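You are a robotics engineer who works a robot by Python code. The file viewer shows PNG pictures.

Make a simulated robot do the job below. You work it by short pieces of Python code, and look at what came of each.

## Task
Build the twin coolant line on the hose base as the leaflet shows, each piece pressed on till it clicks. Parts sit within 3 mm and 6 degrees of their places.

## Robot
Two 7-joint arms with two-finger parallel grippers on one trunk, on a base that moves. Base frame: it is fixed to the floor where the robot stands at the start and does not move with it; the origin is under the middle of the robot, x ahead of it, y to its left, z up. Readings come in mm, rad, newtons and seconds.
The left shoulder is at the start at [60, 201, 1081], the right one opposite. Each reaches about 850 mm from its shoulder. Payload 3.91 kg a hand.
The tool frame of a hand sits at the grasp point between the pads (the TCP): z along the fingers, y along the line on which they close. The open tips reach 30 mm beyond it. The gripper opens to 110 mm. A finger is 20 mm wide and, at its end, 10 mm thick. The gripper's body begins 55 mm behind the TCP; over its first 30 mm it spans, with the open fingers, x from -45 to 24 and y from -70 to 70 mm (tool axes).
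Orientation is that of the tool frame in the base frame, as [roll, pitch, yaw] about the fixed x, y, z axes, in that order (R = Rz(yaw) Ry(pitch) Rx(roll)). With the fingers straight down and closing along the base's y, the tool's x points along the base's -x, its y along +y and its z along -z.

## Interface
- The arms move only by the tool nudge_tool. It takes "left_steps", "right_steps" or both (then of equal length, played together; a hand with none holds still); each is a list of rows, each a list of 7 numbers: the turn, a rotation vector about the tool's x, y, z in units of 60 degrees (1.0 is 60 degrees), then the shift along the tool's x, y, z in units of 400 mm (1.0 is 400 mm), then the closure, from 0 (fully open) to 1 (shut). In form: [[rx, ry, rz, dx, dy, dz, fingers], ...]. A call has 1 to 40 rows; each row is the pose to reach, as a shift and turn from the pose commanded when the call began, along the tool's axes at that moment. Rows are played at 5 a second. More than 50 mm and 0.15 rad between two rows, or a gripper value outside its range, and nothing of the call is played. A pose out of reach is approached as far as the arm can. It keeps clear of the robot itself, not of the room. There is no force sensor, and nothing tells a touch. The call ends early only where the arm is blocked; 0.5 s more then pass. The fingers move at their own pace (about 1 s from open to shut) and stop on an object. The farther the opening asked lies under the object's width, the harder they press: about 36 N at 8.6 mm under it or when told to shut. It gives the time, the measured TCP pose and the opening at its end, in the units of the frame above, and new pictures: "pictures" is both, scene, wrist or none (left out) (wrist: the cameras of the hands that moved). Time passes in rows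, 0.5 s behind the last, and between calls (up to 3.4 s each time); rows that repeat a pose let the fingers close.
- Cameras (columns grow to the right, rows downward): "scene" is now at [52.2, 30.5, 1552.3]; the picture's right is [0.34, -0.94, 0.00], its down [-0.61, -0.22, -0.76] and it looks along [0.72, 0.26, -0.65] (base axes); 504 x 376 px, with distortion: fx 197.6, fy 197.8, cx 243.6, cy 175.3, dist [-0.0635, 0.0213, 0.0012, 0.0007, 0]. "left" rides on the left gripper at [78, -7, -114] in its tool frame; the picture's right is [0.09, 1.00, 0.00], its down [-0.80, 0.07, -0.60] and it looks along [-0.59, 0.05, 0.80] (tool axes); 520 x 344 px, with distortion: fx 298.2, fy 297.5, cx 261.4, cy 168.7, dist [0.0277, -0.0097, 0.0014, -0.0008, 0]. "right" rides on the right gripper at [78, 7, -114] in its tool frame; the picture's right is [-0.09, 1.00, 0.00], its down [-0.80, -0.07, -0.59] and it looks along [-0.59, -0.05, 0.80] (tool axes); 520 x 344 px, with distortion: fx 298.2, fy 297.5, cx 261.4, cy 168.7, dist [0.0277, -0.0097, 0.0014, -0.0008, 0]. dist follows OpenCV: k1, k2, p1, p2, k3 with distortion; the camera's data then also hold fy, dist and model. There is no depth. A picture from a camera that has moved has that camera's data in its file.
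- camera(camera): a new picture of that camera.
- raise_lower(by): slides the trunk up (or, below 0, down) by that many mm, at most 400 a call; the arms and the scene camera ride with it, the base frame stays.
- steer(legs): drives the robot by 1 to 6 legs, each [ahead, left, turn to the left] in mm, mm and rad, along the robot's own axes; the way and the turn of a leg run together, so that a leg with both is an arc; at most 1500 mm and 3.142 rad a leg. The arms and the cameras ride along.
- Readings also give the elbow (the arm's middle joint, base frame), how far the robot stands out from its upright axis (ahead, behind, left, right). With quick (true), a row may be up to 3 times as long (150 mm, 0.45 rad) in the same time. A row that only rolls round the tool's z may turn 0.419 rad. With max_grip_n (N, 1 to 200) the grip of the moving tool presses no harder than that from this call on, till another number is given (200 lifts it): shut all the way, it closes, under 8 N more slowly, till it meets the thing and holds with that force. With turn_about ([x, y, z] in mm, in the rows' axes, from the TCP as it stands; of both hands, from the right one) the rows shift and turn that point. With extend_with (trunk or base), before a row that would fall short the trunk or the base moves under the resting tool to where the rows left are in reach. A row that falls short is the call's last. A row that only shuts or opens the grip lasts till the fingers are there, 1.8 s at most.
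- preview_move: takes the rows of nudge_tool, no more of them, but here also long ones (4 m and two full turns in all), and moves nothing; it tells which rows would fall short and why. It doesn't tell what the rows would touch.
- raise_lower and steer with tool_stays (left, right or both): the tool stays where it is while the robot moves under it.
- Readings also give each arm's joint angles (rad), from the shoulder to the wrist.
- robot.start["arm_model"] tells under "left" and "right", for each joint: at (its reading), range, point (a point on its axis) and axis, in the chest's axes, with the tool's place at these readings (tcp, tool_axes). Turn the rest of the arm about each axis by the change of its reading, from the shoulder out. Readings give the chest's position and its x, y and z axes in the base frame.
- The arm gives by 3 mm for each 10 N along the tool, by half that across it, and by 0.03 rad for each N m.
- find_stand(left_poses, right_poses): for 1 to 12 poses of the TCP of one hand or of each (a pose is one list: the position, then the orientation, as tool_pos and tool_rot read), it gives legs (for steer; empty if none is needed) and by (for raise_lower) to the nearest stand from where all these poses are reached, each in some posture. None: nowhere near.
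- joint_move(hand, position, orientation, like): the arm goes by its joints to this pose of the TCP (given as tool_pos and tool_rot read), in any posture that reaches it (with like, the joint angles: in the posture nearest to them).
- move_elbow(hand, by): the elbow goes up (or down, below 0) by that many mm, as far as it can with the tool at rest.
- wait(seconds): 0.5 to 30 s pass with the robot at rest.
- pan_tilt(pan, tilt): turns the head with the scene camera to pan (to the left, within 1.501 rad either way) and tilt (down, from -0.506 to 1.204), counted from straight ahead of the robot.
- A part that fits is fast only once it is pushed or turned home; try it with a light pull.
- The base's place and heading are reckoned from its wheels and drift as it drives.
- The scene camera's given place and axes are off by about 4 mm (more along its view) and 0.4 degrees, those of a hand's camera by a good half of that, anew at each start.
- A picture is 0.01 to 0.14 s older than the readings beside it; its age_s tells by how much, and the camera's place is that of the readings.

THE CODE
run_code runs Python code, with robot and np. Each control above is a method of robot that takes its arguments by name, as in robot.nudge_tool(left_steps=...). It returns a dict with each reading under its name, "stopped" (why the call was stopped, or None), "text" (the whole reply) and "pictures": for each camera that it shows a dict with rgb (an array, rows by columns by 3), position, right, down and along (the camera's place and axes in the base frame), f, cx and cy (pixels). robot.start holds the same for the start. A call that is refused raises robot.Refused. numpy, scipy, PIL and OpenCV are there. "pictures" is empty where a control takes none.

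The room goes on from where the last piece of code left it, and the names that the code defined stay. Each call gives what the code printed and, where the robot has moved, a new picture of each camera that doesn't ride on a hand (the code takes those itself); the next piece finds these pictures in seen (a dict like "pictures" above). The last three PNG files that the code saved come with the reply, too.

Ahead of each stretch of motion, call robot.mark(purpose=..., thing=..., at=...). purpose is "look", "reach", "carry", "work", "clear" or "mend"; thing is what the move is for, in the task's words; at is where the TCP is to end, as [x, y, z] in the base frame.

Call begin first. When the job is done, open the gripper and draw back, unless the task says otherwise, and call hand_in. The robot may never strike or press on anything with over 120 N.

Request:
begin()

```text
The code runs in /workdir/runs/start0.
time: 0.0
left_tool_pos: [281.5, 345.3, 1100.6]
left_tool_rot: [-3.141, -0.003, 3.141]
left_gripper_width: 110.0
left_joint angles: [0.237, -0.227, -0.01, 2.018, -0.358, 1.279, -0.155]
left_elbow: [-14.4, 299.0, 1395.5]
right_tool_pos: [371.9, 63.0, 1113.7]
right_tool_rot: [-3.141, -0.001, 3.141]
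right_gripper_width: 109.8
right_joint angles: [-0.824, 0.565, -0.01, 1.513, -0.239, 1.328, 0.902]
right_elbow: [184.0, -174.3, 1394.6]
trunk travel left (down, up): [-525.0, 65.0]
robot x, y, heading: [1.6, -3.9, -0.003]
stands out: [424.0, 287.0, 415.0, 298.0]
chest position: [0.4, 1.9, 1081.9]
chest axes: [[1.0, 0.0, -0.001], [0.0, 1.0, -0.0009], [0.001, 0.0009, 1.0]]
head pan, tilt: [0.347, 0.705]
at 0 s; pictures: scene
```

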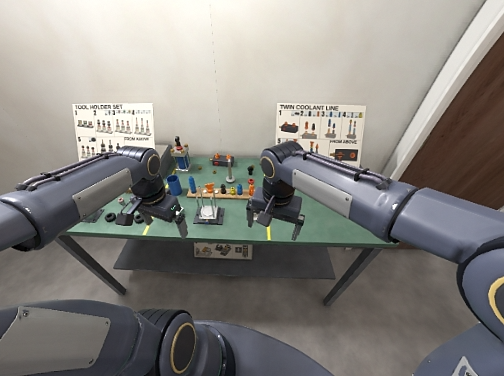

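```python
import cv2, json
from PIL import Image
print(robot.start.keys())
print(robot.start['text'])
print(robot.start['arm_model'])
def save(p,name,scale=1,crop=None):
    im=p['rgb'] if isinstance(p,dict) else p
    if crop: im=im[crop[1]:crop[3],crop[0]:crop[2]]
    im=cv2.resize(im,None,fx=scale,fy=scale,interpolation=cv2.INTER_CUBIC)
    Image.fromarray(im).save(name)
P={}
for c in ['scene','left','right']:
    r=robot.camera(camera=c)
    P[c]=r['pictures'][c]
    print({k:v for k,v in P[c].items() if k!='rgb'})
save(P['scene'],'s.png',4,(50,80,400,280))
save(P['left'],'l.png',2)
save(P['right'],'r.png',2)
```

```text
dict_keys(['stopped', 'text', 'time', 'left_tool_pos', 'left_tool_rot', 'left_gripper_width', 'left_joint angles', 'left_elbow', 'right_tool_pos', 'right_tool_rot', 'right_gripper_width', 'right_joint angles', 'right_elbow', 'trunk travel left (down, up)', 'robot x, y, heading', 'stands out', 'chest position', 'chest axes', 'head pan, tilt', 'pictures', 'arm_model'])
time: 0.0
left_tool_pos: [281.5, 345.3, 1100.6]
left_tool_rot: [-3.141, -0.003, 3.141]
left_gripper_width: 110.0
left_joint angles: [0.237, -0.227, -0.01, 2.018, -0.358, 1.279, -0.155]
left_elbow: [-14.4, 299.0, 1395.5]
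right_tool_pos: [371.9, 63.0, 1113.7]
right_tool_rot: [-3.141, -0.001, 3.141]
right_gripper_width: 109.8
right_joint angles: [-0.824, 0.565, -0.01, 1.513, -0.239, 1.328, 0.902]
right_elbow: [184.0, -174.3, 1394.6]
trunk travel left (down, up): [-525.0, 65.0]
robot x, y, heading: [1.6, -3.9, -0.003]
stands out: [424.0, 287.0, 415.0, 298.0]
chest position: [0.4, 1.9, 1081.9]
chest axes: [[1.0, 0.0, -0.001], [0.0, 1.0, -0.0009], [0.001, 0.0009, 1.0]]
head pan, tilt: [0.347, 0.705]
{'left': {'at': [0.23684, -0.22742, -0.01117, 2.01778, -0.35849, 1.27985, -0.15603], 'range': [[-2.25147, 2.25147], [-1.46608, 2.05949], [-2.56563, 2.56563], [0.03491, 2.6529], [-2.86234, 2.86234], [-2.00713, 2.00713], [-3.00197, 3.00197]], 'point': [[59.0, 145.4, -150.8], [58.9, 200.4, 0.5], [36.6, 229.2, 95.1], [-15.5, 296.3, 315.9], [79.0, 311.2, 287.4], [279.8, 343.0, 226.9], [279.9, 343.2, 156.9]], 'axis': [[-0.001, 0.3421, 0.9397], [-0.2342, 0.9135, -0.3328], [0.2201, -0.2836, -0.9334], [-0.2448, 0.9101, -0.3343], [-0.9466, -0.1498, 0.2854], [-0.1557, 0.9878, 0.0022], [-0.0011, -0.0024, 1.0]], 'slides': [False, False, False, False, False, False, False], 'tcp': [280.1, 343.5, 21.9], 'tool_axes': [[-1.0, -0.0004, -0.0011], [-0.0004, 1.0, 0.0024], [0.0011, 0.0024, -1.0]]}, 'right': {'at': [-0.82362, 0.56531, -0.01012, 1.51337, -0.23911, 1.32889, 0.90303], 'range': [[-2.25147, 2.25147], [-1.46608, 2.05949], [-2.56563, 2.56563], [0.03491, 2.6529], [-2.86234, 2.86234], [-2.00713, 2.00713], [-3.00197, 3.00197]], 'point': [[59.0, -147.1, -151.0], [58.9, -202.4, 0.1], [95.7, -194.4, 94.2], [181.6, -175.7, 313.9], [241.7, -99.6, 290.1], [369.3, 62.2, 239.6], [369.3, 62.3, 169.6]], 'axis': [[0.001, 0.3437, -0.9391], [-0.7338, 0.6382, 0.2328], [0.3631, 0.0788, 0.9284], [-0.728, 0.6459, 0.2299], [0.6015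, 0.7626, -0.2382], [-0.7852, 0.6193, -0.0001], [0.0008, 0.001, -1.0]], 'slides': [False, False, False, False, False, False, False], 'tcp': [369.4, 62.4, 34.6], 'tool_axes': [[-1.0, 0.0, -0.0008], [0.0, 1.0, 0.001], [0.0008, 0.001, -1.0]]}}
{'position': array([  52.2,   30.5, 1552.3]), 'right': array([ 3.397e-01, -9.405e-01,  5.000e-04]), 'down': array([-0.6099, -0.2207, -0.7611]), 'along': array([ 0.716 ,  0.2583, -0.6486]), 'f': 197.6, 'cx': 243.6, 'cy': 175.3, 'fy': 197.8, 'dist': array([-0.0635,  0.0213,  0.0012,  0.0007,  0.    ]), 'model': 'radial', 'age_s': 0.03}
{'position': array([ 205.1,  338.8, 1214.3]), 'right': array([-8.820e-02,  9.961e-01,  9.000e-04]), 'down': array([0.8006, 0.0704, 0.595 ]), 'along': array([ 0.5926,  0.0532, -0.8037]), 'f': 298.2, 'cx': 261.4, 'cy': 168.7, 'fy': 297.5, 'dist': array([ 0.0277, -0.0097,  0.0014, -0.0008,  0.    ]), 'model': 'radial', 'age_s': 0.026}
{'position': array([ 293.8,   71.7, 1228. ]), 'right': array([ 8.750e-02,  9.961e-01, -4.000e-04]), 'down': array([ 0.8008, -0.0701,  0.5948]), 'along': array([ 0.5925, -0.0524, -0.8039]), 'f': 298.2, 'cx': 261.4, 'cy': 168.7, 'fy': 297.5, 'dist': array([ 0.0277, -0.0097,  0.0014, -0.0008,  0.    ]), 'model': 'radial', 'age_s': 0.028}
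at 0 s; pictures: s.png, l.png, r.png
```

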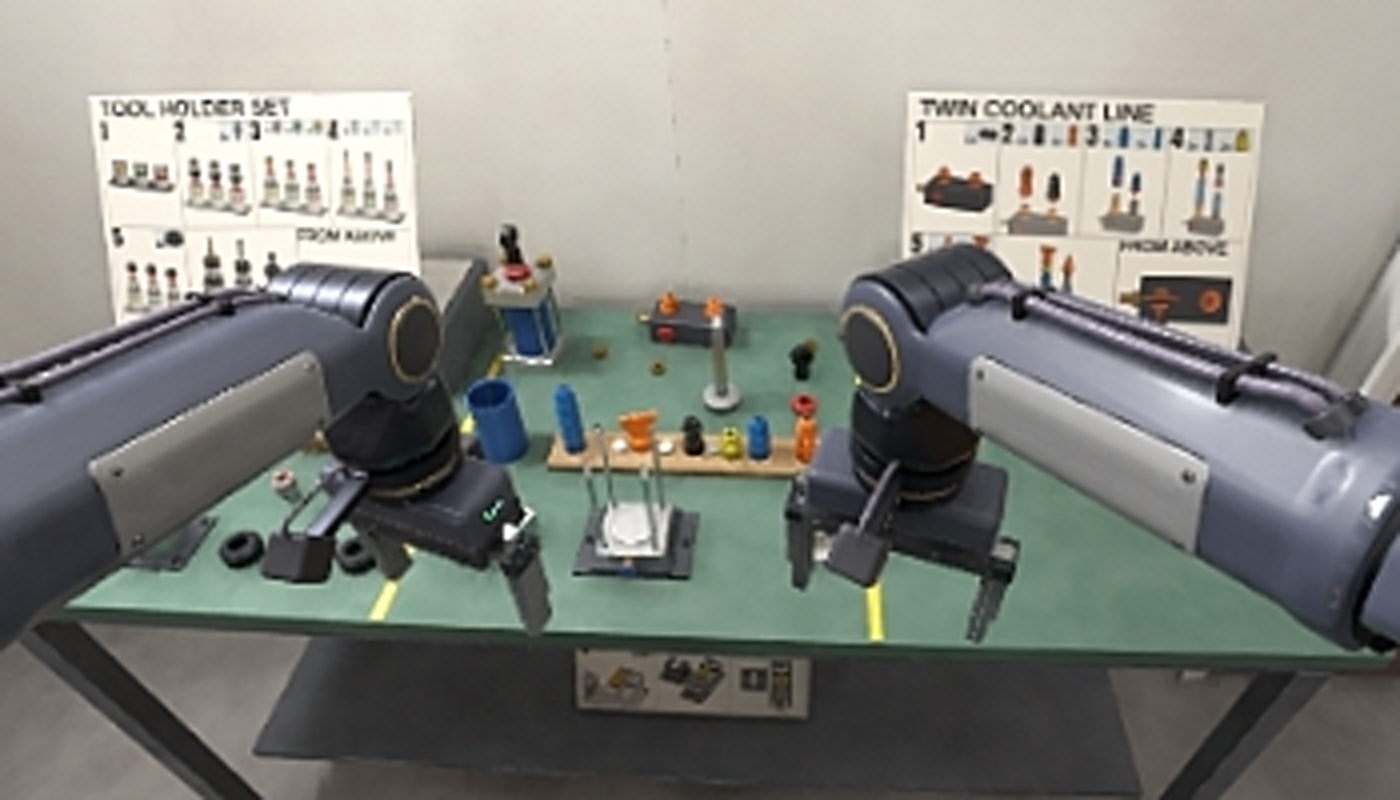

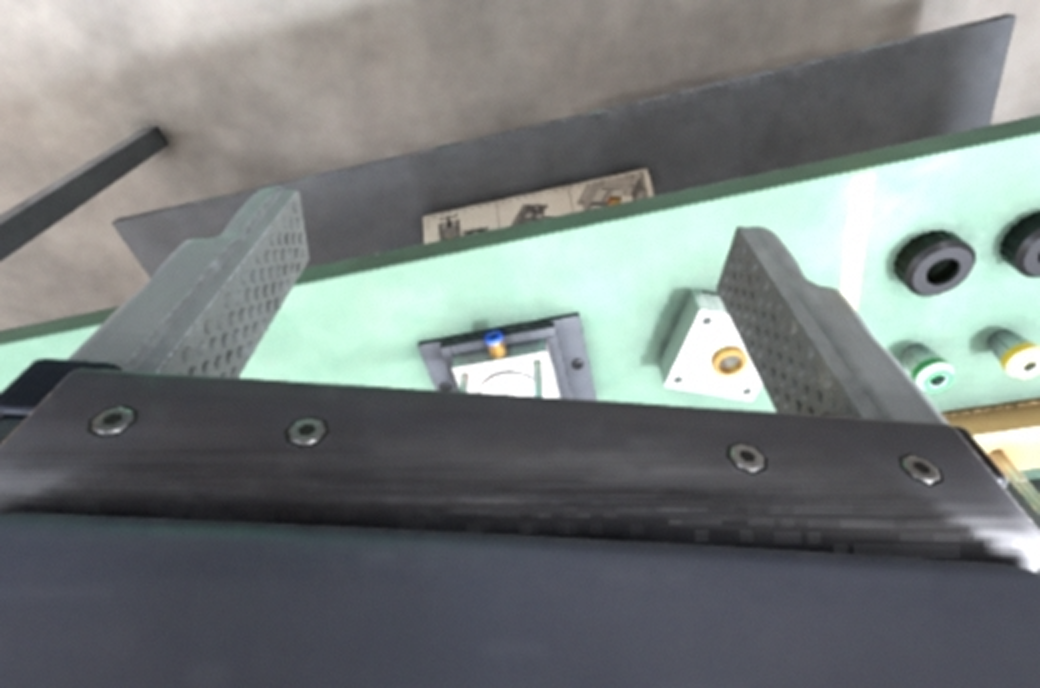

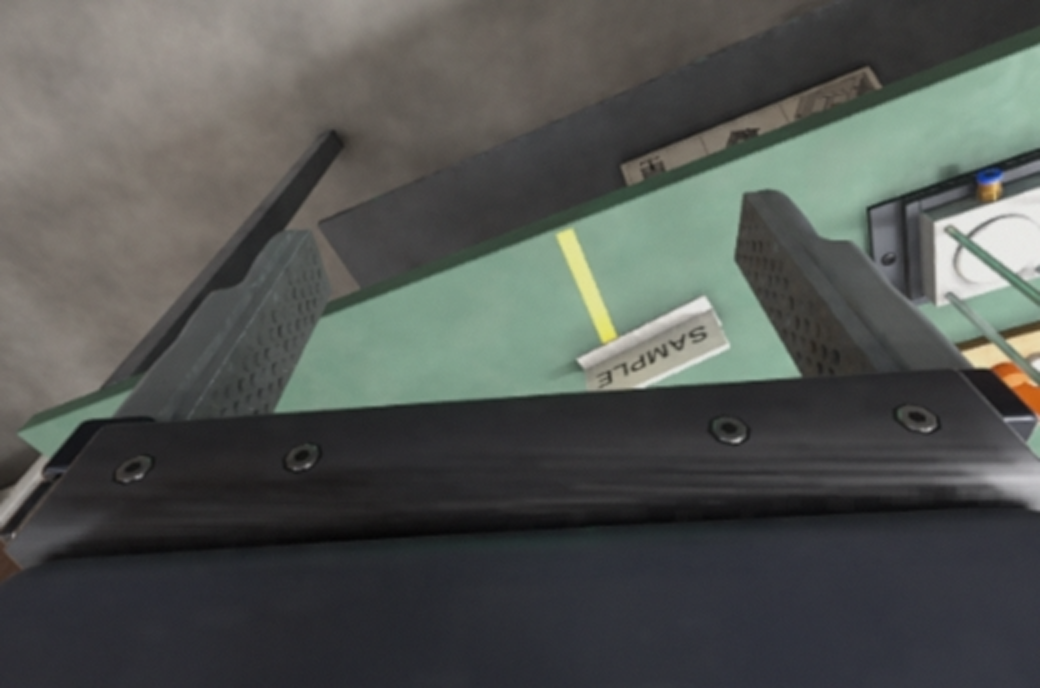

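```python
save(P['scene'],'s1.png',12,(270,95,375,180))
save(P['scene'],'s2.png',10,(155,130,275,235))
def ray(p,u,v):
    K=np.array([[p['f'],0,p['cx']],[0,p.get('fy',p['f']),p['cy']],[0,0,1]])
    xy=cv2.undistortPoints(np.array([[[u,v]]],float),K,np.array(p['dist'],float))[0,0]
    d=xy[0]*np.array(p['right'])+xy[1]*np.array(p['down'])+np.array(p['along'])
    return np.array(p['position'],float),d/np.linalg.norm(d)
def onz(p,u,v,z):
    o,d=ray(p,u,v); return o+d*(z-o[2])/d[2]
def proj(p,X):
    X=np.atleast_2d(np.array(X,float))-np.array(p['position'])
    c=np.stack([X@np.array(p['right']),X@np.array(p['down']),X@np.array(p['along'])],1)
    K=np.array([[p['f'],0,p['cx']],[0,p.get('fy',p['f']),p['cy']],[0,0,1]])
    return cv2.projectPoints(c,np.zeros(3),np.zeros(3),K,np.array(p['dist'],float))[0][:,0]
def tri(obs):
    A=np.zeros((3,3));b=np.zeros(3);rs=[]
    for p,u,v in obs:
        o,d=ray(p,u,v);M=np.eye(3)-np.outer(d,d);A+=M;b+=M@o;rs.append((o,M))
    X=np.linalg.solve(A,b)
    return X,[round(float(np.linalg.norm(M@(X-o))),1) for o,M in rs]
# yellow line end at the bench's front edge; blue fitting
print(tri([(P['scene'],50+878/4,80+638/4),(P['right'],565/2,233/2)]))
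print(tri([(P['scene'],50+628/4,80+570/4),(P['right'],990/2,178/2),(P['left'],495/2,338/2)]))
print(tri([(P['scene'],50+380/4,80+618/4),(P['left'],865/2,175/2)]))
```

```text
(array([464.97107482,  79.66106462, 891.01522926]), [3.5, 3.5])
(array([459.68224428, 341.02536844, 875.83468213]), [4.3, 2.1, 2.3])
(array([325.86489521, 553.17918482, 867.50975375]), [4.3, 4.3])
at 0 s; pictures: s1.png, s2.png
```

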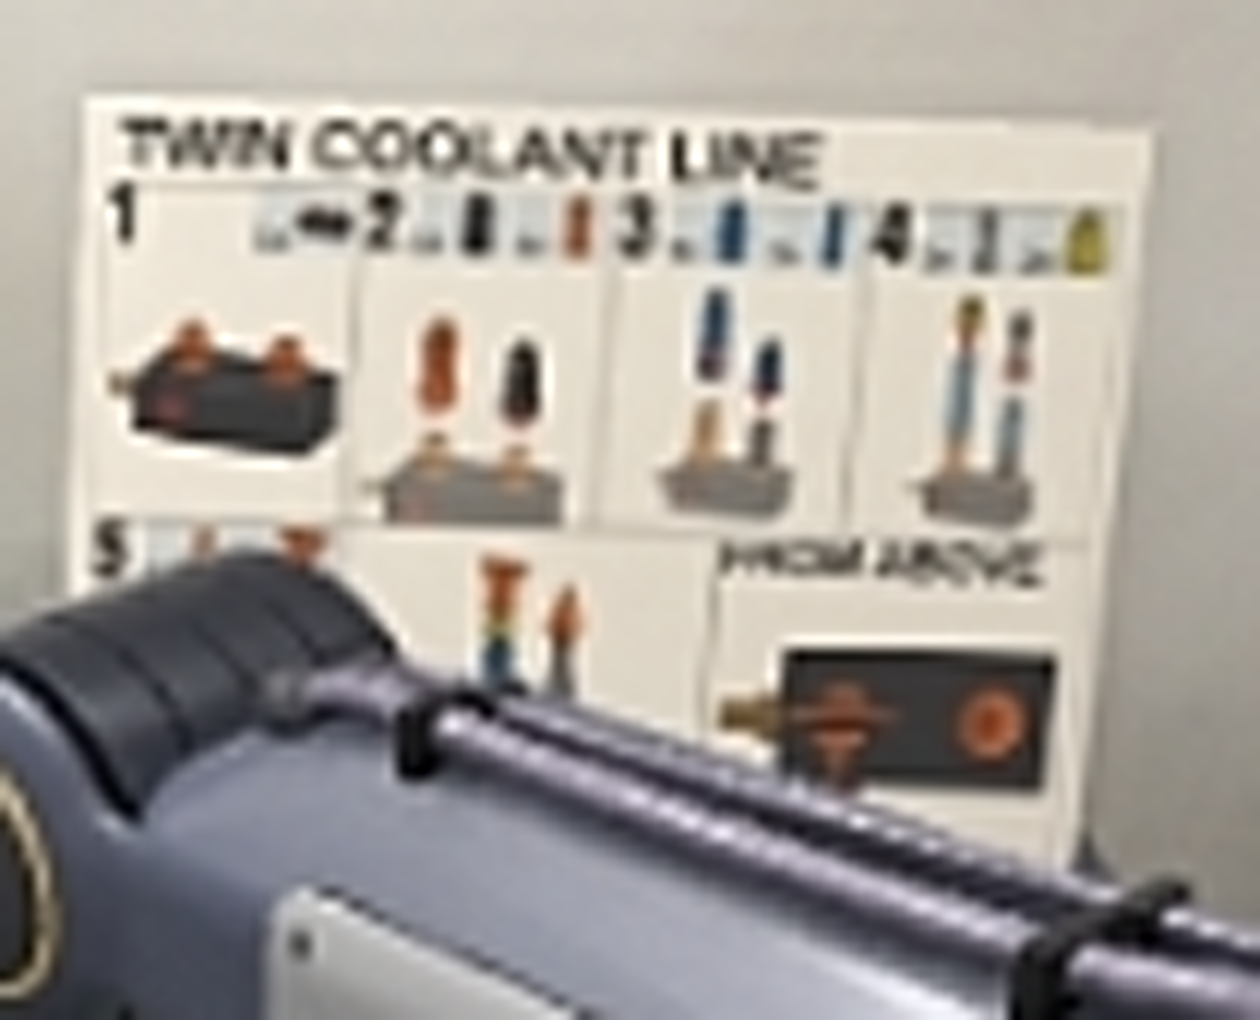

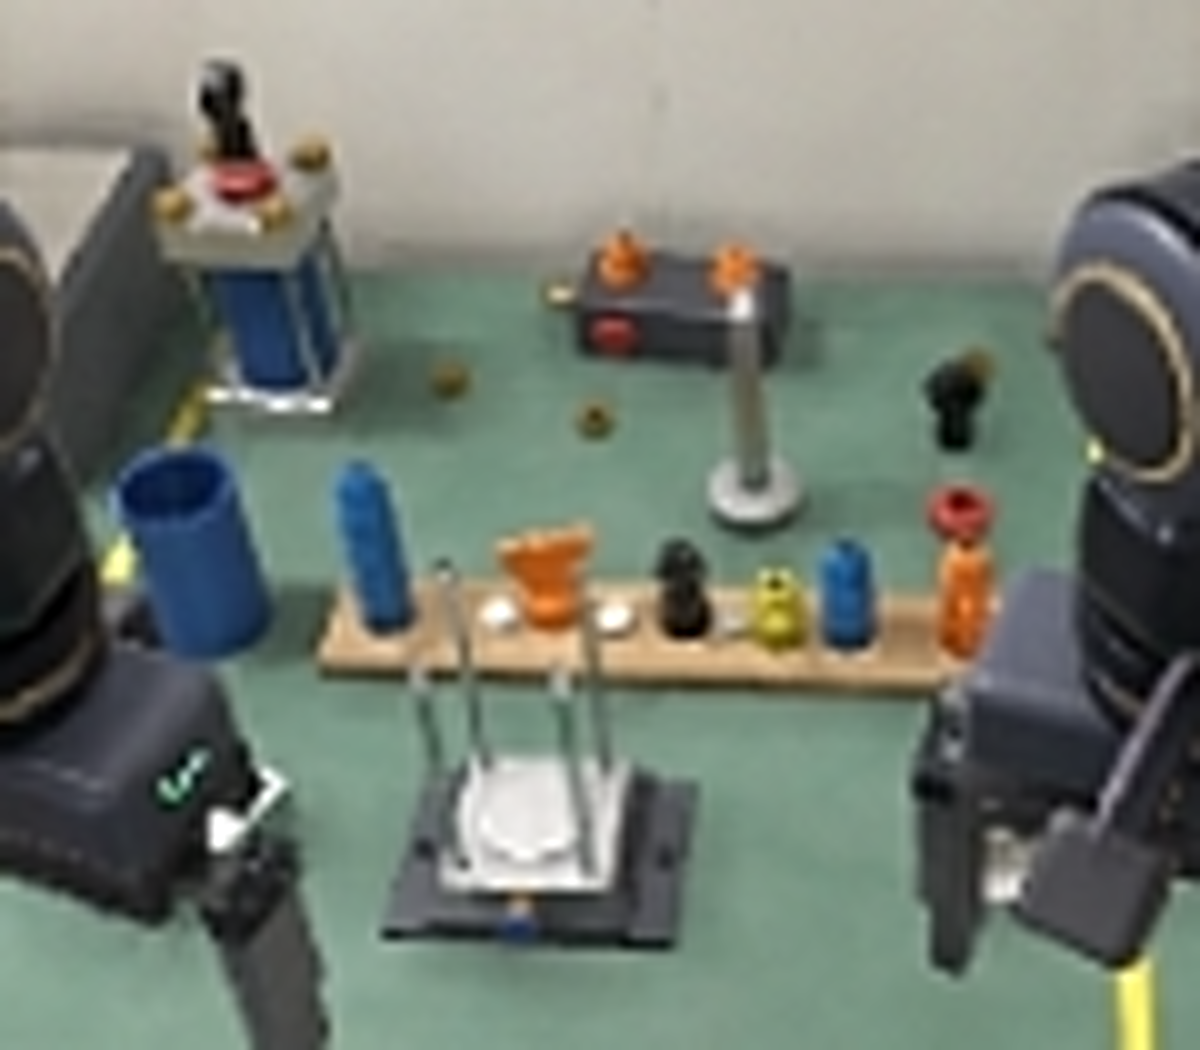

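```python
S=P['scene']
def s2(u,v): return 155+u/10-0.45,130+v/10-0.45
for z in (850,870):
    print('z',z)
    for n,(u,v) in dict(baseFL=(578,350),baseFR=(775,368),rackL=(320,675),rackR=(950,700),blueL=(385,625),orange=(965,650),fixFL=(385,938),fixFR=(680,945),piston=(755,500),cyl=(215,630),wall=(500,275),wall2=(1000,285)).items():
        print(n,onz(S,*s2(u,v),z).round())
    print('edge',onz(S,50+380/4,80+620/4,z).round(),onz(S,50+878/4,80+640/4,z).round(),onz(S,50+1380/4,80+655/4,z).round())
    print('leaf',onz(S,50+1240/4,80+390/4,z).round())
save(P['scene'],'s.png',3)
```

```text
z 850
baseFL [857. 516. 850.]
baseFR [880. 400. 850.]
rackL [579. 517. 850.]
rackR [669. 223. 850.]
blueL [620. 504. 850.]
orange [703. 226. 850.]
fixFL [455. 406. 850.]
fixFR [496. 286. 850.]
piston [770. 366. 850.]
cyl [587. 583. 850.]
wall [909. 596. 850.]
wall2 [1003.  302.  850.]
edge [335. 563. 850.] [490.  79. 850.] [ 638. -401.  850.]
leaf [1029. -300.  850.]
z 870
baseFL [834. 502. 870.]
baseFR [856. 390. 870.]
rackL [564. 503. 870.]
rackR [651. 217. 870.]
blueL [604. 491. 870.]
orange [684. 221. 870.]
fixFL [444. 396. 870.]
fixFR [483. 279. 870.]
piston [749. 357. 870.]
cyl [572. 567. 870.]
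wall [884. 580. 870.]
wall2 [976. 295. 870.]
edge [327. 548. 870.] [477.  77. 870.] [ 621. -389.  870.]
leaf [1001. -290.  870.]
at 0 s; pictures: s.png
```

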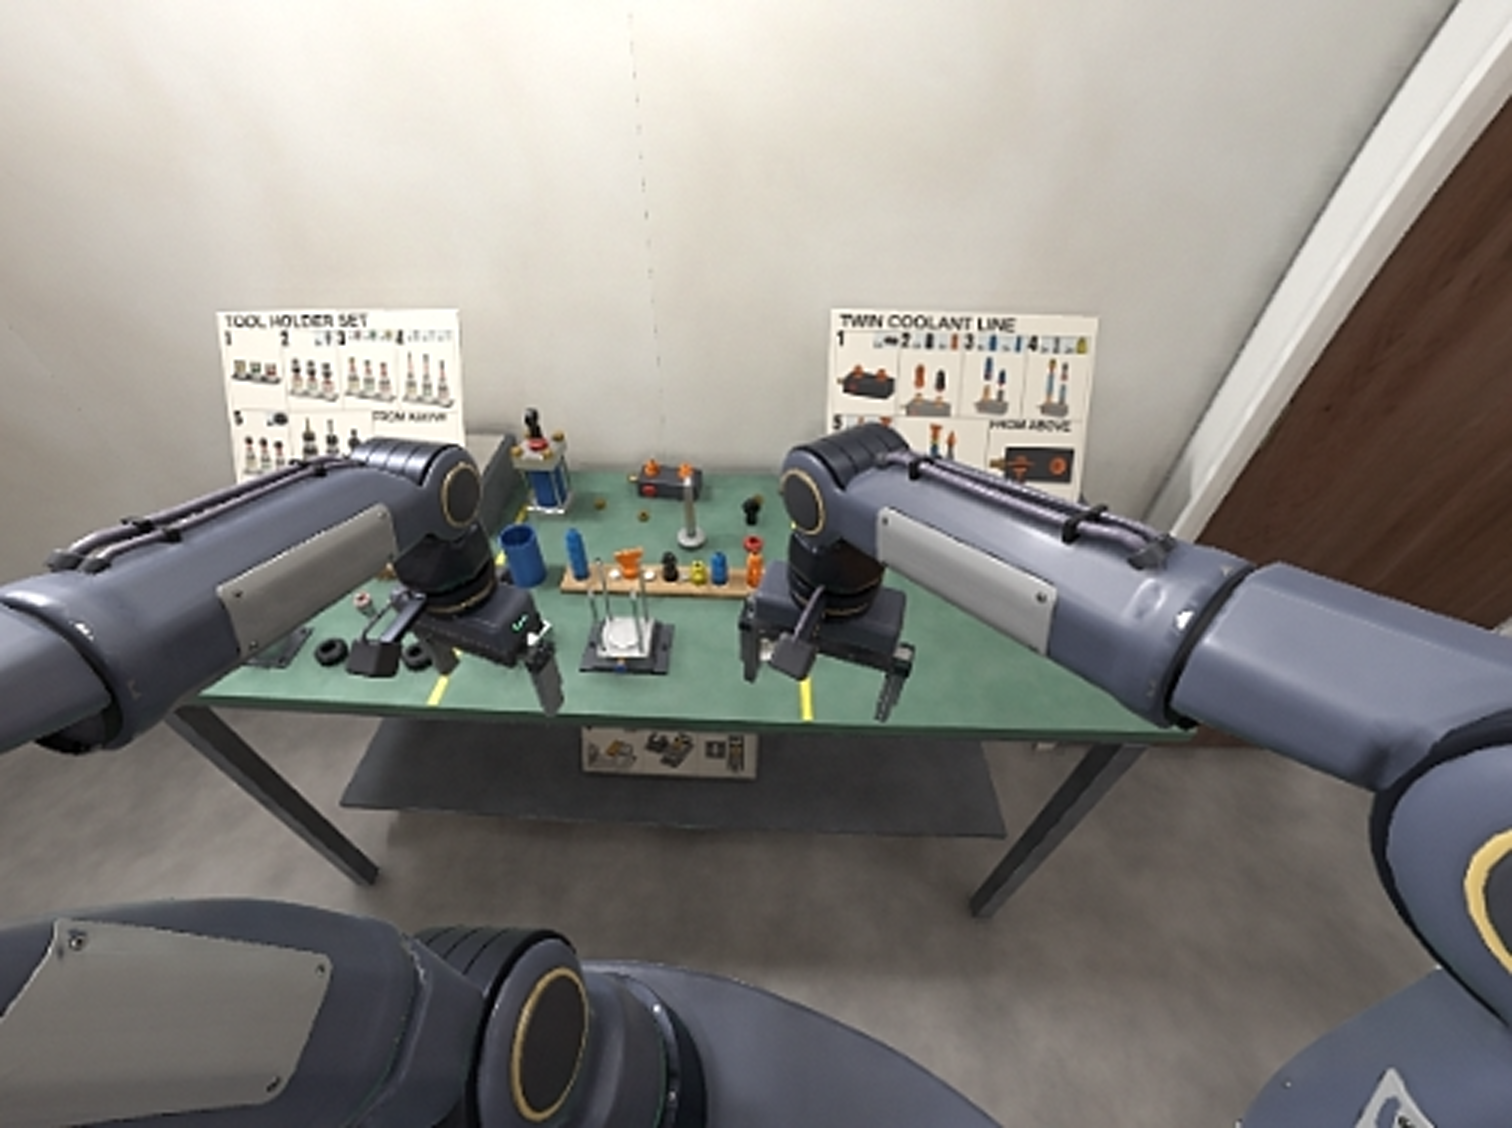

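```python
L=P['left'];Rr=P['right']
print('shelfFR',tri([(S,1003/3,835/3),(L,115/2,220/2),(Rr,320/2,220/2)]))
print('shelfFL',tri([(S,340/3,805/3),(L,1012/2,15/2)]))
print('legR foot',tri([(S,982/3,915/3),(L,160/2,135/2),(Rr,335/2,137/2)]))
print('bench corner FR',tri([(S,1195/3,727/3),(Rr,20/2,433/2)]))
print('fix FL', tri([(S,*s2(385,935)),(L,578/2,314/2)]))
print('fix FR', tri([(S,*s2(680,940)),(L,419/2,343/2),(Rr,868/2,208/2)]))
print('tyre', tri([(S,50+240/4,80+545/4),(L,1045/2,250/2)]), tri([(S,50+356/4,80+552/4),(L,942/2,268/2)]))
import inspect
print([m for m in dir(robot) if not m.startswith('_')])
for z in (1000,1150):
  for p in ([865,460,z],):
    print(robot.find_stand(right_poses=[p+[np.pi,0,np.pi+0.3]])['text'])
    print(robot.find_stand(left_poses=[p+[np.pi,0,np.pi+0.3]])['text'])
```

```text
shelfFR (array([ 744.05723895, -347.57614544,  215.33243523]), [6.7, 1.5, 6.4])
shelfFL (array([280.01255371, 997.03745572, 313.29286672]), [1.5, 1.5])
legR foot (array([ 676.03044763, -376.0085528 ,  -52.99340822]), [9.1, 3.8, 12.1])
bench corner FR (array([ 658.08811395, -425.00594286,  833.50634787]), [4.1, 4.1])
fix FL (array([448.52546223, 401.5816446 , 856.83120355]), [3.8, 3.8])
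fix FR (array([484.96711078, 284.50309383, 857.05942633]), [7.6, 3.6, 4.1])
tyre (array([-183.22953084, -545.56850553, 2088.19209022]), [3.9, 3.9]) (array([447.79751638, 745.53464259, 736.65869145]), [2.7, 2.7])
['Refused', 'start']
legs: [[150.0, 150.0, 0.0], [0.0, 0.0, 1.571]]
by: 0.0
legs: [[150.0, 150.0, 0.0], [0.0, 0.0, -1.047]]
by: 0.0
legs: [[1200.0, 1125.0, 0.0], [0.0, 0.0, -0.524]]
by: 0.0
legs: None
by: None
at 0 s; pictures: scene
```

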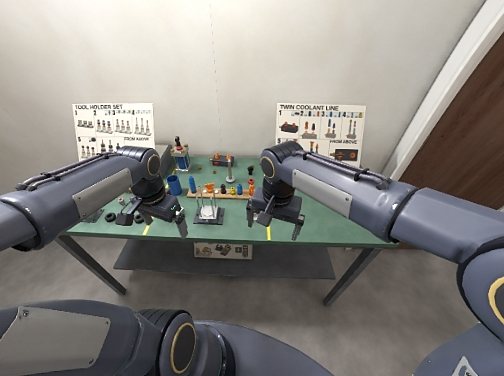

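```python
from scipy.spatial.transform import Rotation as Ro, Slerp
ST=dict(robot.start)
CMD={}
def meas(h,st=None):
    st=st or ST
    return np.array(st[h+'_tool_pos'],float),Ro.from_euler('xyz',st[h+'_tool_rot']).as_matrix()
for h in ('left','right'): CMD[h]=[*meas(h),0.0]
def upd(r):
    for k,v in r.items():
        if k not in('pictures','text'): ST[k]=v
    return r
def Rtool(az,tilt,roll=0.0):
    # fingers down, leaning toward azimuth az by tilt; roll 0: camera on the rear (under) side
    R0=np.diag([-1.,1.,-1.])
    return Ro.from_euler('z',az).as_matrix()@Ro.from_euler('y',-tilt).as_matrix()@R0@Ro.from_euler('z',roll).as_matrix()
def to_rows(h,poses):
    p0,R0,_=CMD[h]; rows=[]
    for p,R,g in poses:
        rv=Ro.from_matrix(R0.T@R).as_rotvec()/np.radians(60)
        rows.append([*map(float,rv),*map(float,R0.T@(np.array(p)-p0)/400),float(g)])
    return rows
def path(h,wps,v=42.,w=0.125,blend=25.,ease=True,n=None,start=None):
    # wps: list of (p,R,g); returns evenly timed poses, corners rounded
    pts=[tuple(start or CMD[h])]+[(np.array(p,float),R,g) for p,R,g in wps]
    cost=[max(np.linalg.norm(b[0]-a[0])/v,Ro.from_matrix(a[1].T@b[1]).magnitude()/w,1e-3) for a,b in zip(pts,pts[1:])]
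    T=np.r_[0,np.cumsum(cost)]
    sl=Slerp(T,Ro.from_matrix([q[1] for q in pts]))
    Pp=np.array([q[0] for q in pts]);G=[q[2] for q in pts]
    N=n or int(np.ceil(T[-1]+(2 if ease else 0)))
    tt=np.arange(1,N+1)/N
    if ease and N>2:
        a=min(2/N,0.5); vm=1/(1-a)
        s=np.where(tt<a,vm*tt**2/(2*a),np.where(tt>1-a,1-vm*(1-tt)**2/(2*a),vm*(tt-a/2)))
    else: s=tt
    out=[]
    for x in s*T[-1]:
        x=min(x,T[-1]); hw=min(blend/v,x,T[-1]-x)
        xs=np.linspace(x-hw,x+hw,9)
        p=np.array([np.interp(xs,T,Pp[:,i]).mean() for i in range(3)])
        out.append((p,sl(x).as_matrix(),float(np.interp(x,T,G))))
    return out
def play(h,poses,pictures='wrist',**kw):
    r=robot.nudge_tool(**{h+'_steps':to_rows(h,poses)},pictures=pictures,**kw); upd(r)
    CMD[h]=[np.array(poses[-1][0],float),poses[-1][1],poses[-1][2]]
    p,R=meas(h)
    print(h,'t',r['time'],'stopped',r['stopped'],'pos',p,'err',(p-CMD[h][0]).round(1),'rot err',Ro.from_matrix(R@CMD[h][1].T).as_rotvec().round(4),'w',r[h+'_gripper_width'])
    return r
def prev(h,poses):
    r=robot.preview_move(**{h+'_steps':to_rows(h,poses)}); print(r['text']); return r
H=0.305
U=np.array([np.cos(H),np.sin(H),0]);V=np.array([-np.sin(H),np.cos(H),0])
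def ondepth(p,u,v,dd):
    o,d=ray(p,u,v); return o+d*(dd-o@U)/(d@U)
for dd in (900,1000):
    print([ondepth(S,u,v,dd).round() for u,v in [(277,103),(366,106),(359,170),(319,138)]])
print([onz(S,u,v,z).round() for u,v in [(250,325),(300,340),(340,355)] for z in (0,280,1100)])
R=Rtool(0.2,np.radians(45))
ps=path('right',[([620,-200,1190],R,0)])
print(len(ps)); prev('right',ps)
```

```text
[array([ 887.,  180., 1246.]), array([1002., -184., 1245.]), array([1031., -279.,  896.]), array([ 952.,  -28., 1082.])]
[array([ 986.,  198., 1209.]), array([1115., -210., 1208.]), array([1148., -315.,  818.]), array([1059.,  -35., 1026.])]
[array([368., 100.,   0.]), array([311.,  87., 280.]), array([ 144.,   51., 1100.]), array([ 398., -219.,    0.]), array([ 335., -174.,  280.]), array([ 153.,  -42., 1100.]), array([ 405., -456.,    0.]), array([ 341., -368.,  280.]), array([ 155., -111., 1100.])]
11
every row is in reach
at 0 s; pictures: scene
```

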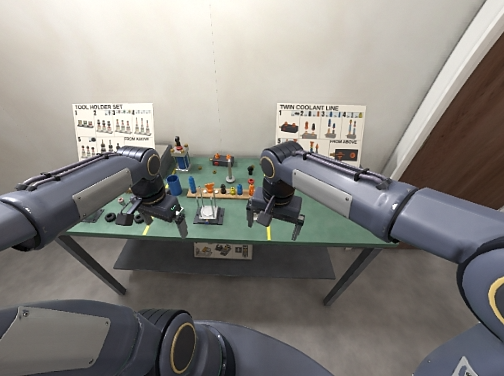

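```python
tgt=[600,-170,1190]
robot.mark(purpose='look',thing='leaflet',at=tgt)
r=play('right',path('right',[(tgt,Rtool(0.34,np.radians(52)),0)]),pictures='both')
R1=r['pictures']['right'];S1=r['pictures']['scene']
print(r['text'])
save(R1['rgb'][::-1,::-1],'r.png',3)
save(S1,'s.png',8,(150,110,320,250))
```

```text
right t 3.1 stopped None pos [ 599.2 -168.3 1191.3] err [-0.8  1.7  1.3] rot err [ 0.0036  0.0019 -0.0032] w 109.8
time: 3.1
left_tool_pos: [282.6, 345.0, 1101.5]
left_tool_rot: [-3.141, -0.003, 3.141]
left_gripper_width: 110.0
left_joint angles: [0.237, -0.227, -0.012, 2.016, -0.358, 1.283, -0.157]
left_elbow: [-14.4, 299.0, 1395.5]
right_tool_pos: [599.2, -168.3, 1191.3]
right_tool_rot: [3.135, 0.907, -2.81]
right_gripper_width: 109.8
right_joint angles: [-0.148, 0.279, 0.01, 1.6, -0.201, 0.433, -0.19]
right_elbow: [151.8, -297.5, 1393.0]
right joints allow a turn about the tool's z of: [4.189, -3.491]
trunk travel left (down, up): [-525.0, 65.0]
robot x, y, heading: [1.6, -3.9, -0.003]
stands out: [648.0, 287.0, 415.0, 367.0]
chest position: [2.4, -0.6, 1080.6]
chest axes: [[1.0, 0.0, -0.0011], [0.0, 1.0, -0.0002], [0.0011, 0.0002, 1.0]]
head pan, tilt: [0.347, 0.705]
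at 3 s; pictures: scene, r.png, s.png
```

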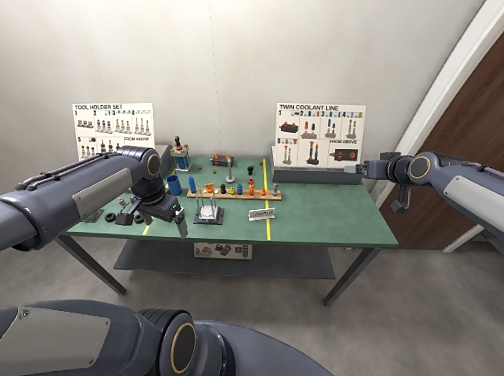

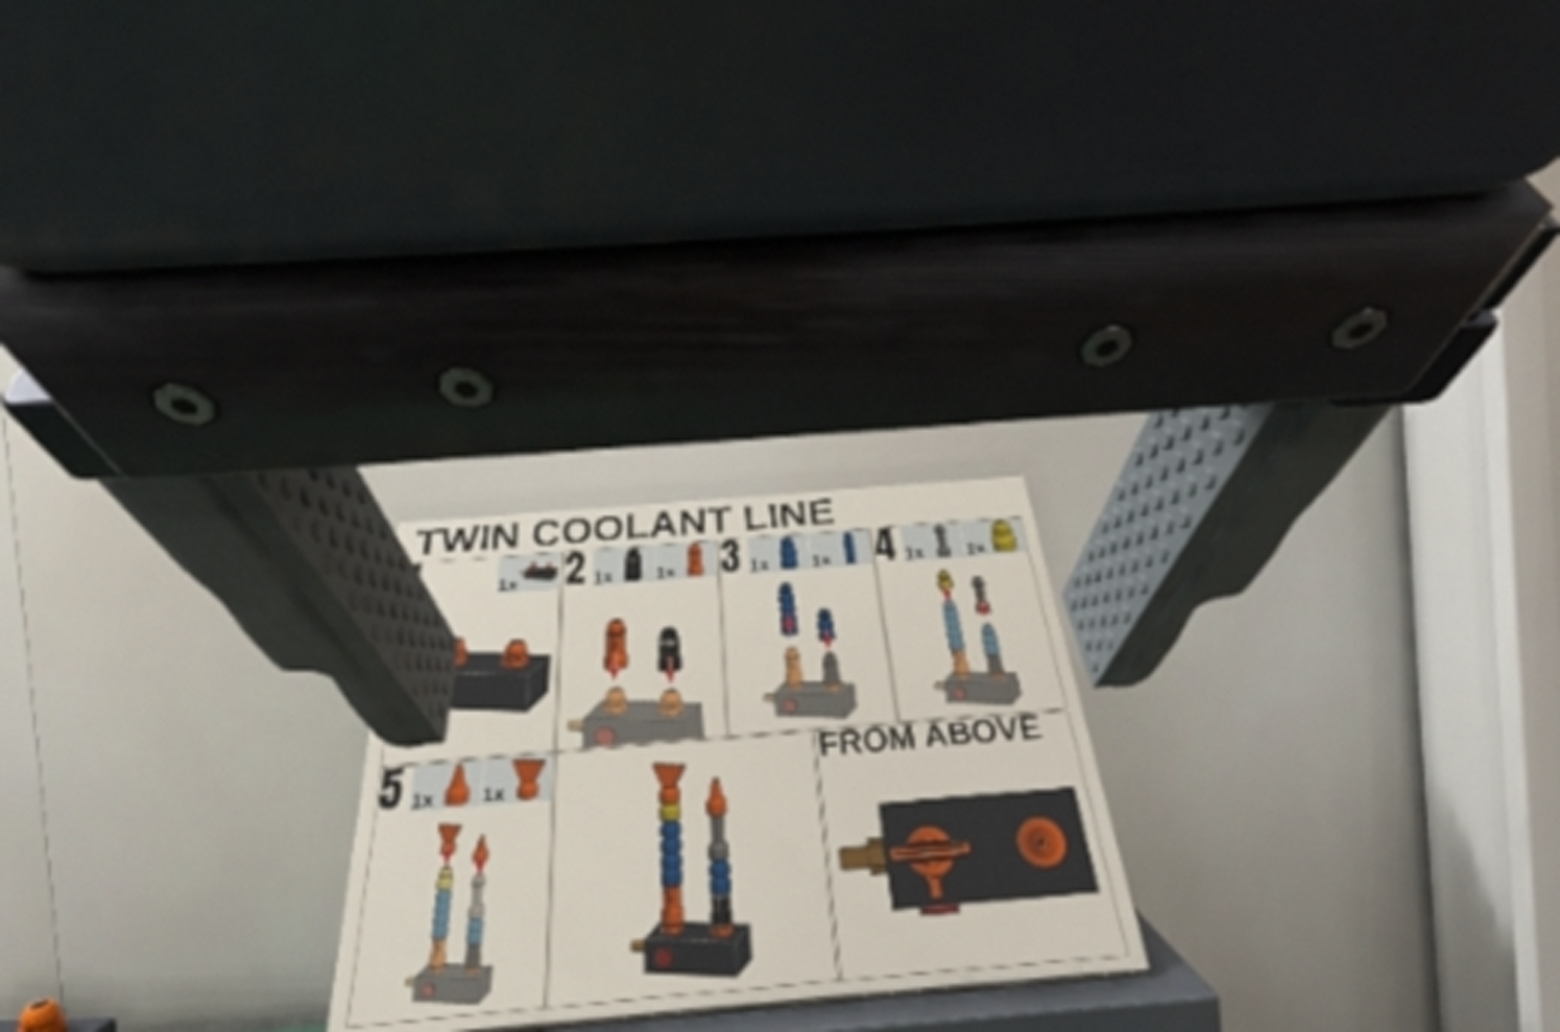

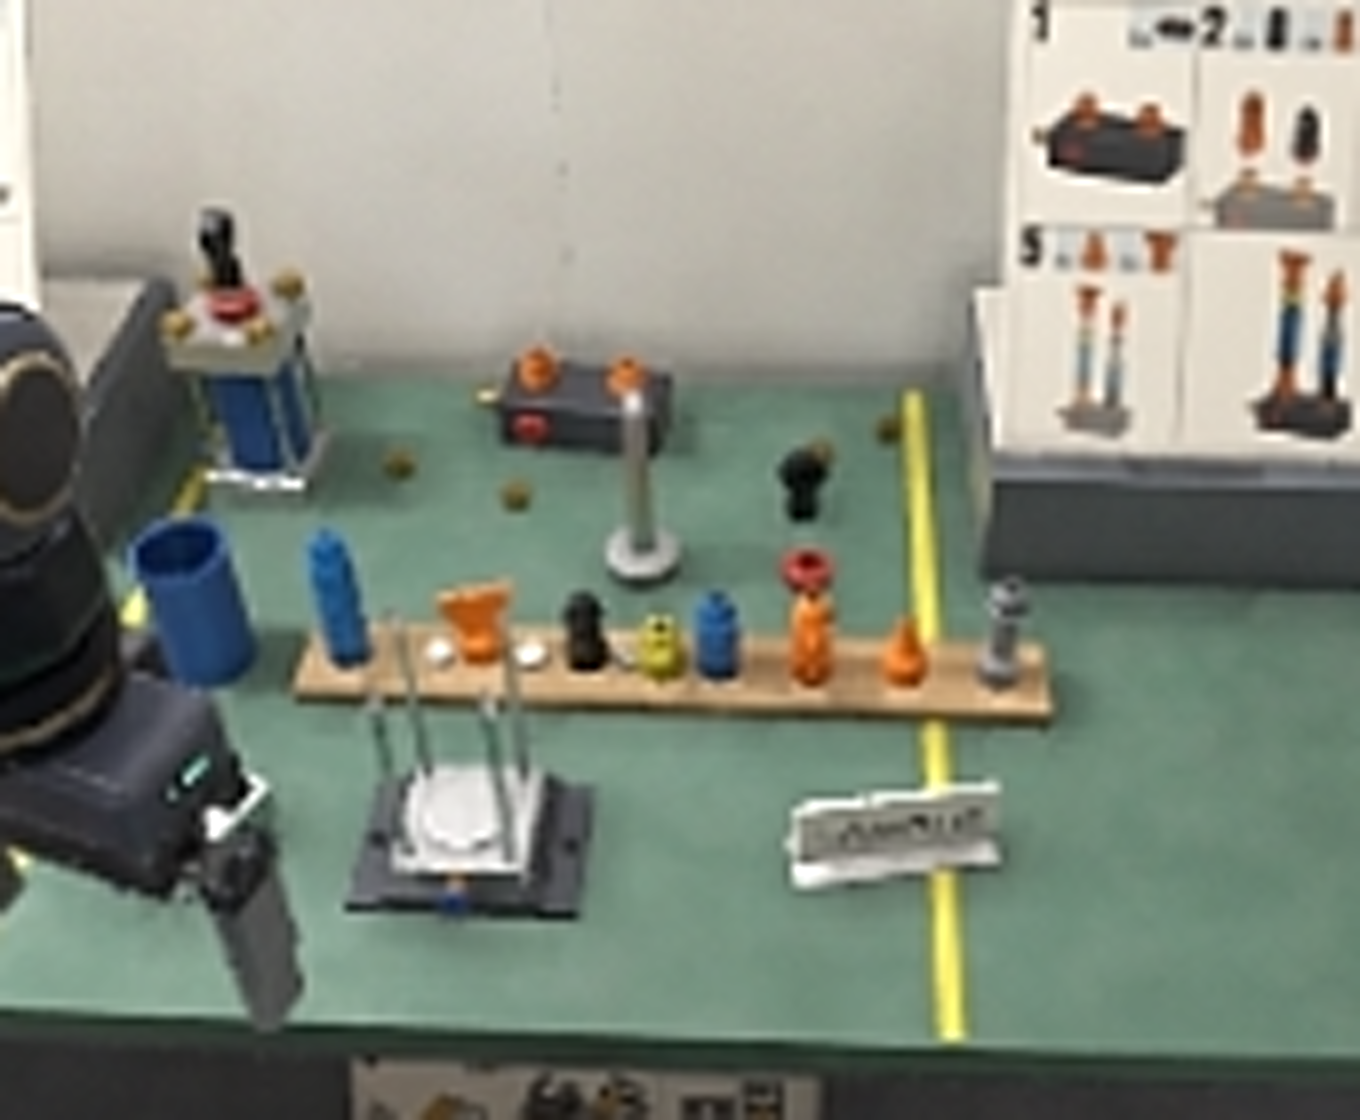

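```python
im=R1['rgb'][::-1,::-1]
save(im,'a.png',10,(115,240,265,344))
save(im,'b.png',12,(268,240,385,335))
save(im,'c.png',8,(180,170,360,255))
```

```text
at 3 s; pictures: a.png, b.png, c.png
```

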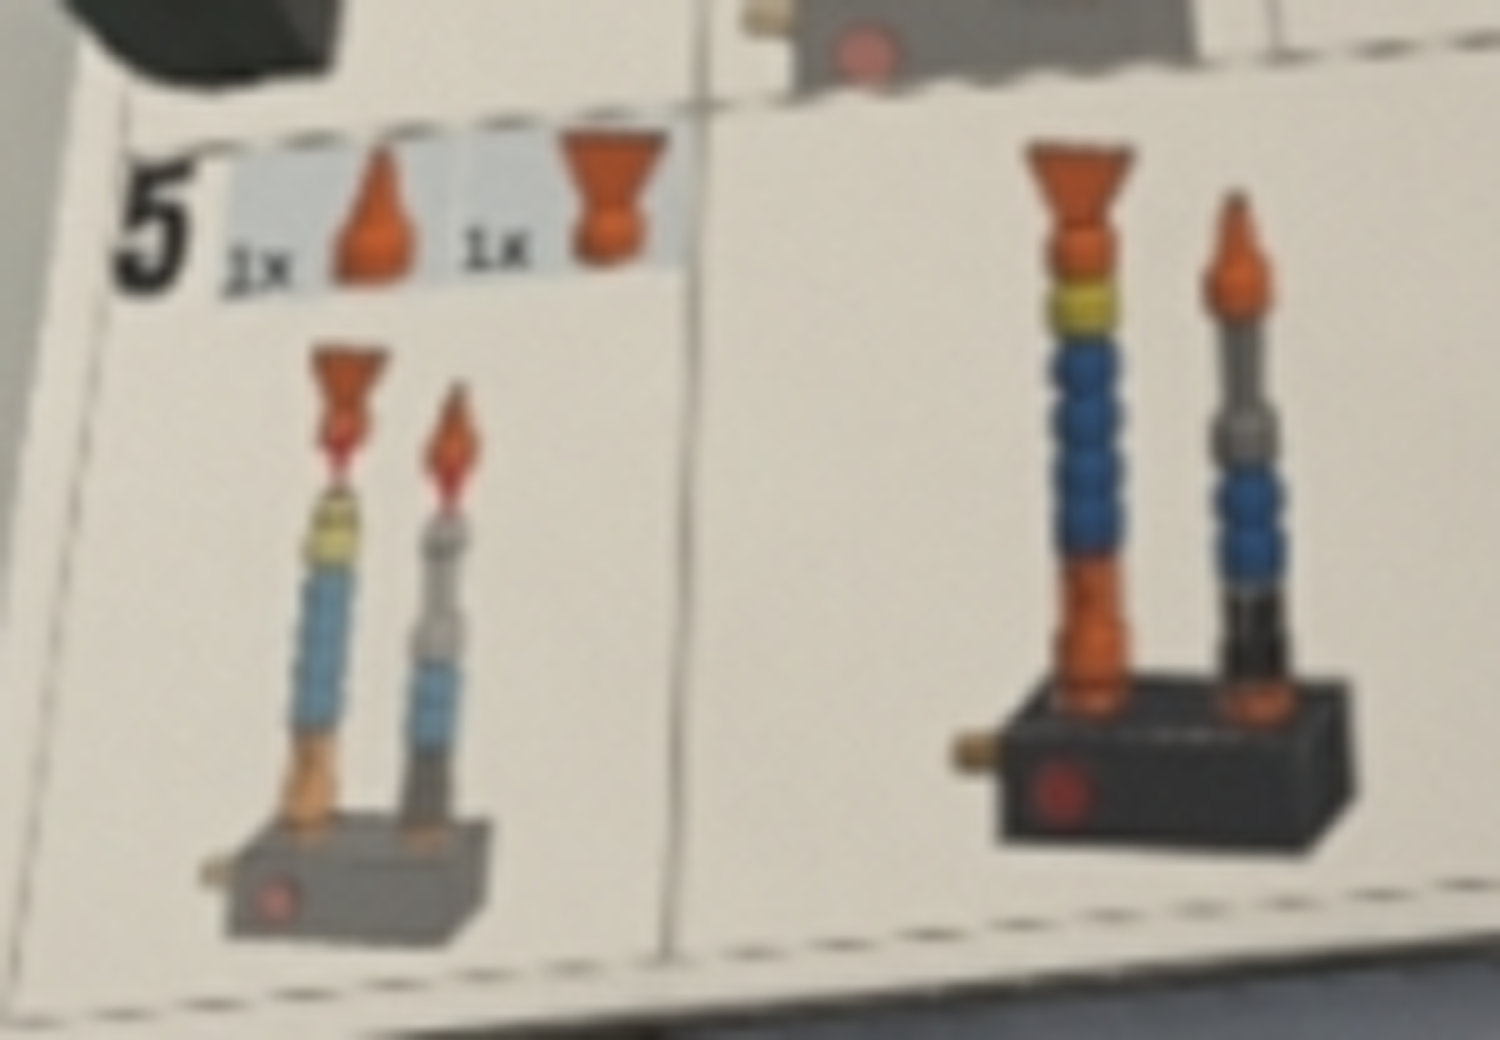

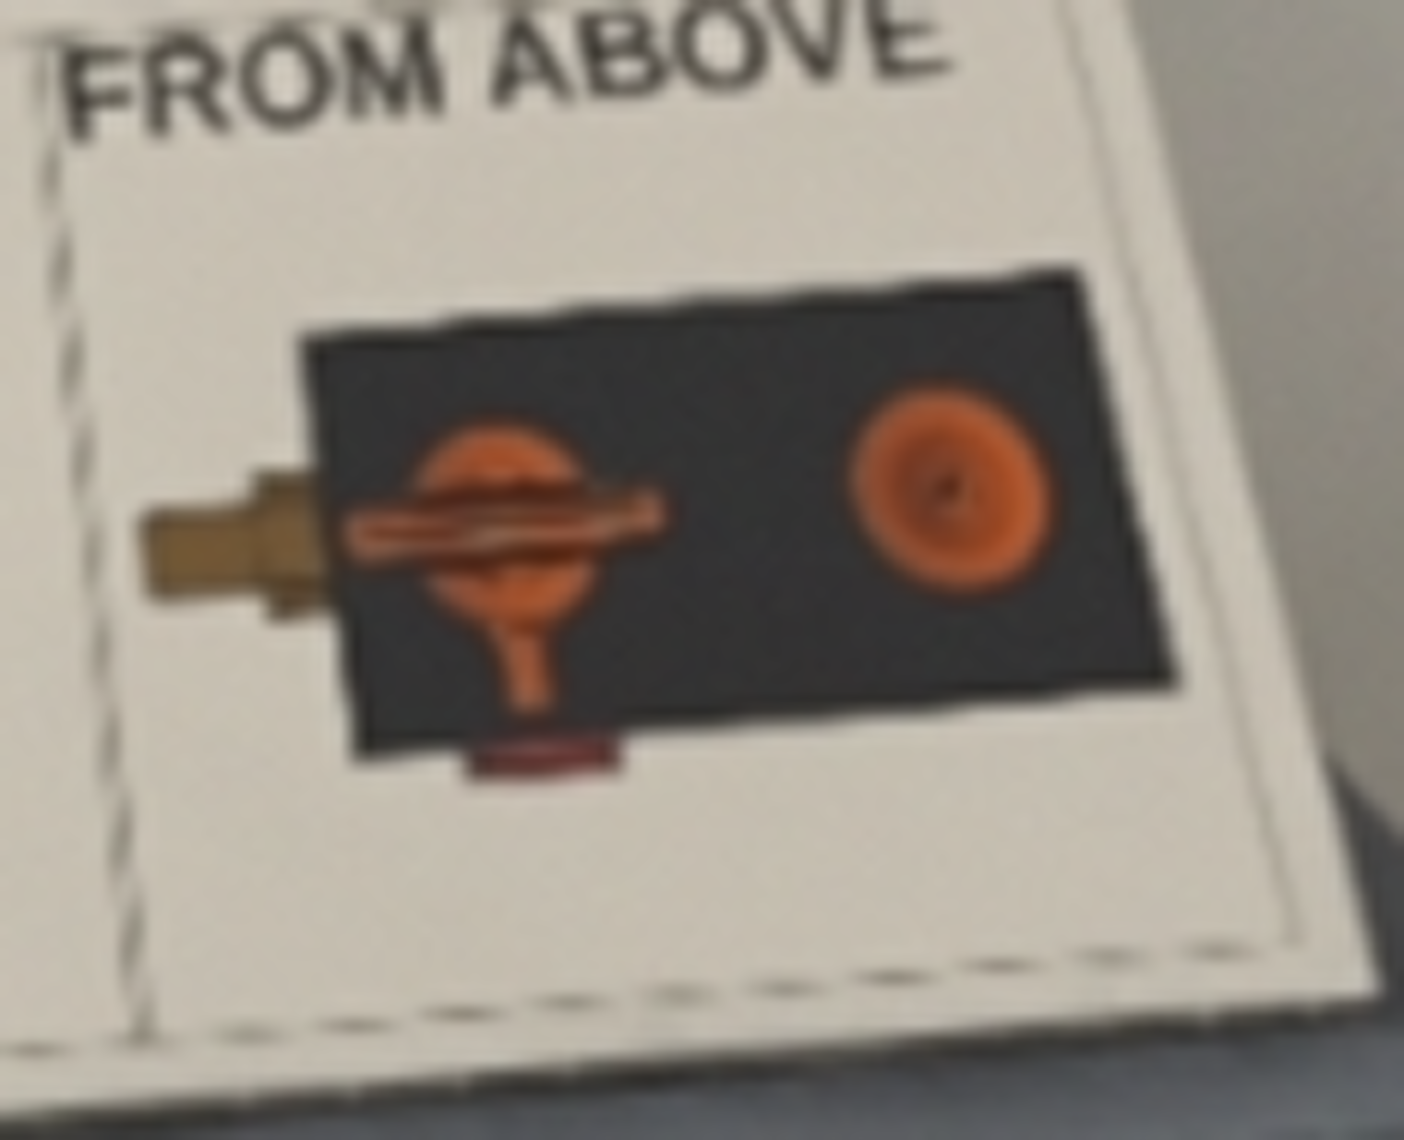

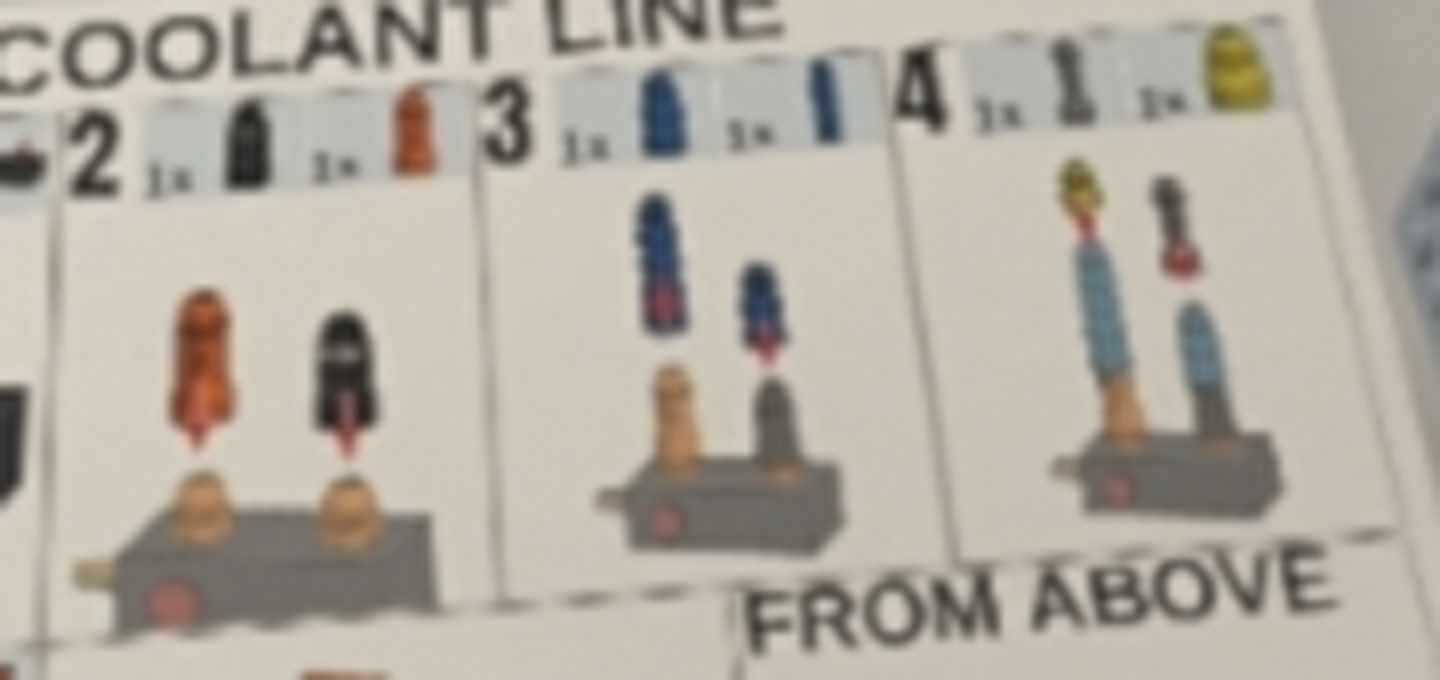

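```python
def rot180(u,v,sc,x0=0,y0=0): return 519-(x0+(u+.5)/sc-.5),343-(y0+(v+.5)/sc-.5)
def px(u,v,sc,x0=0,y0=0): return x0+(u+.5)/sc-.5,y0+(v+.5)/sc-.5
def dl(X): return np.array([X@U,X@V,X[2]]).round(1)
X,e=tri([(R1,*rot180(42,1003,3)),(S1,*px(626,362,8,150,110))]);print('right ball top',X,dl(X),e)
# wall seam: vertical line
def seam(p,pts):
    out=[]
    for u,v in pts:
        o,d=ray(p,u,v); out.append((o,d))
    return out
a=seam(S1,[px(550,20,8,150,110),px(566,260,8,150,110)]); b=seam(R1,[rot180(10,480,3),rot180(57,950,3)])
for (o1,d1) in a:
  for (o2,d2) in b:
    t=np.linalg.solve(np.array([d1[:2],-d2[:2]]).T,(o2-o1)[:2]); print('seam',dl(o1+t[0]*d1))
print('leaflet BR',*[dl(x) if i==0 else x for i,x in enumerate(tri([(R1,*rot180(1147,968,3)),(S1,359.5,166.5)]))])
save(S1,'s.png',6,(250,140,460,320))
save(S1,'s2.png',6,(40,180,260,320))
save(R1['rgb'][::-1,::-1],'r.png',10,(0,290,130,344))
```

```text
right ball top [886.19466728 427.364157   912.04967355] [973.6 141.5 912. ] [6.9, 6.9]
seam [1035.   183.9 1144.3]
seam [1036.5  184.2 1143.6]
seam [1039.4  187.5  962.5]
seam [1041.   187.8  961.6]
leaflet BR [ 848.7 -530.7  946.7] [10.8, 10.8]
at 3 s; pictures: s.png, s2.png, r.png
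```

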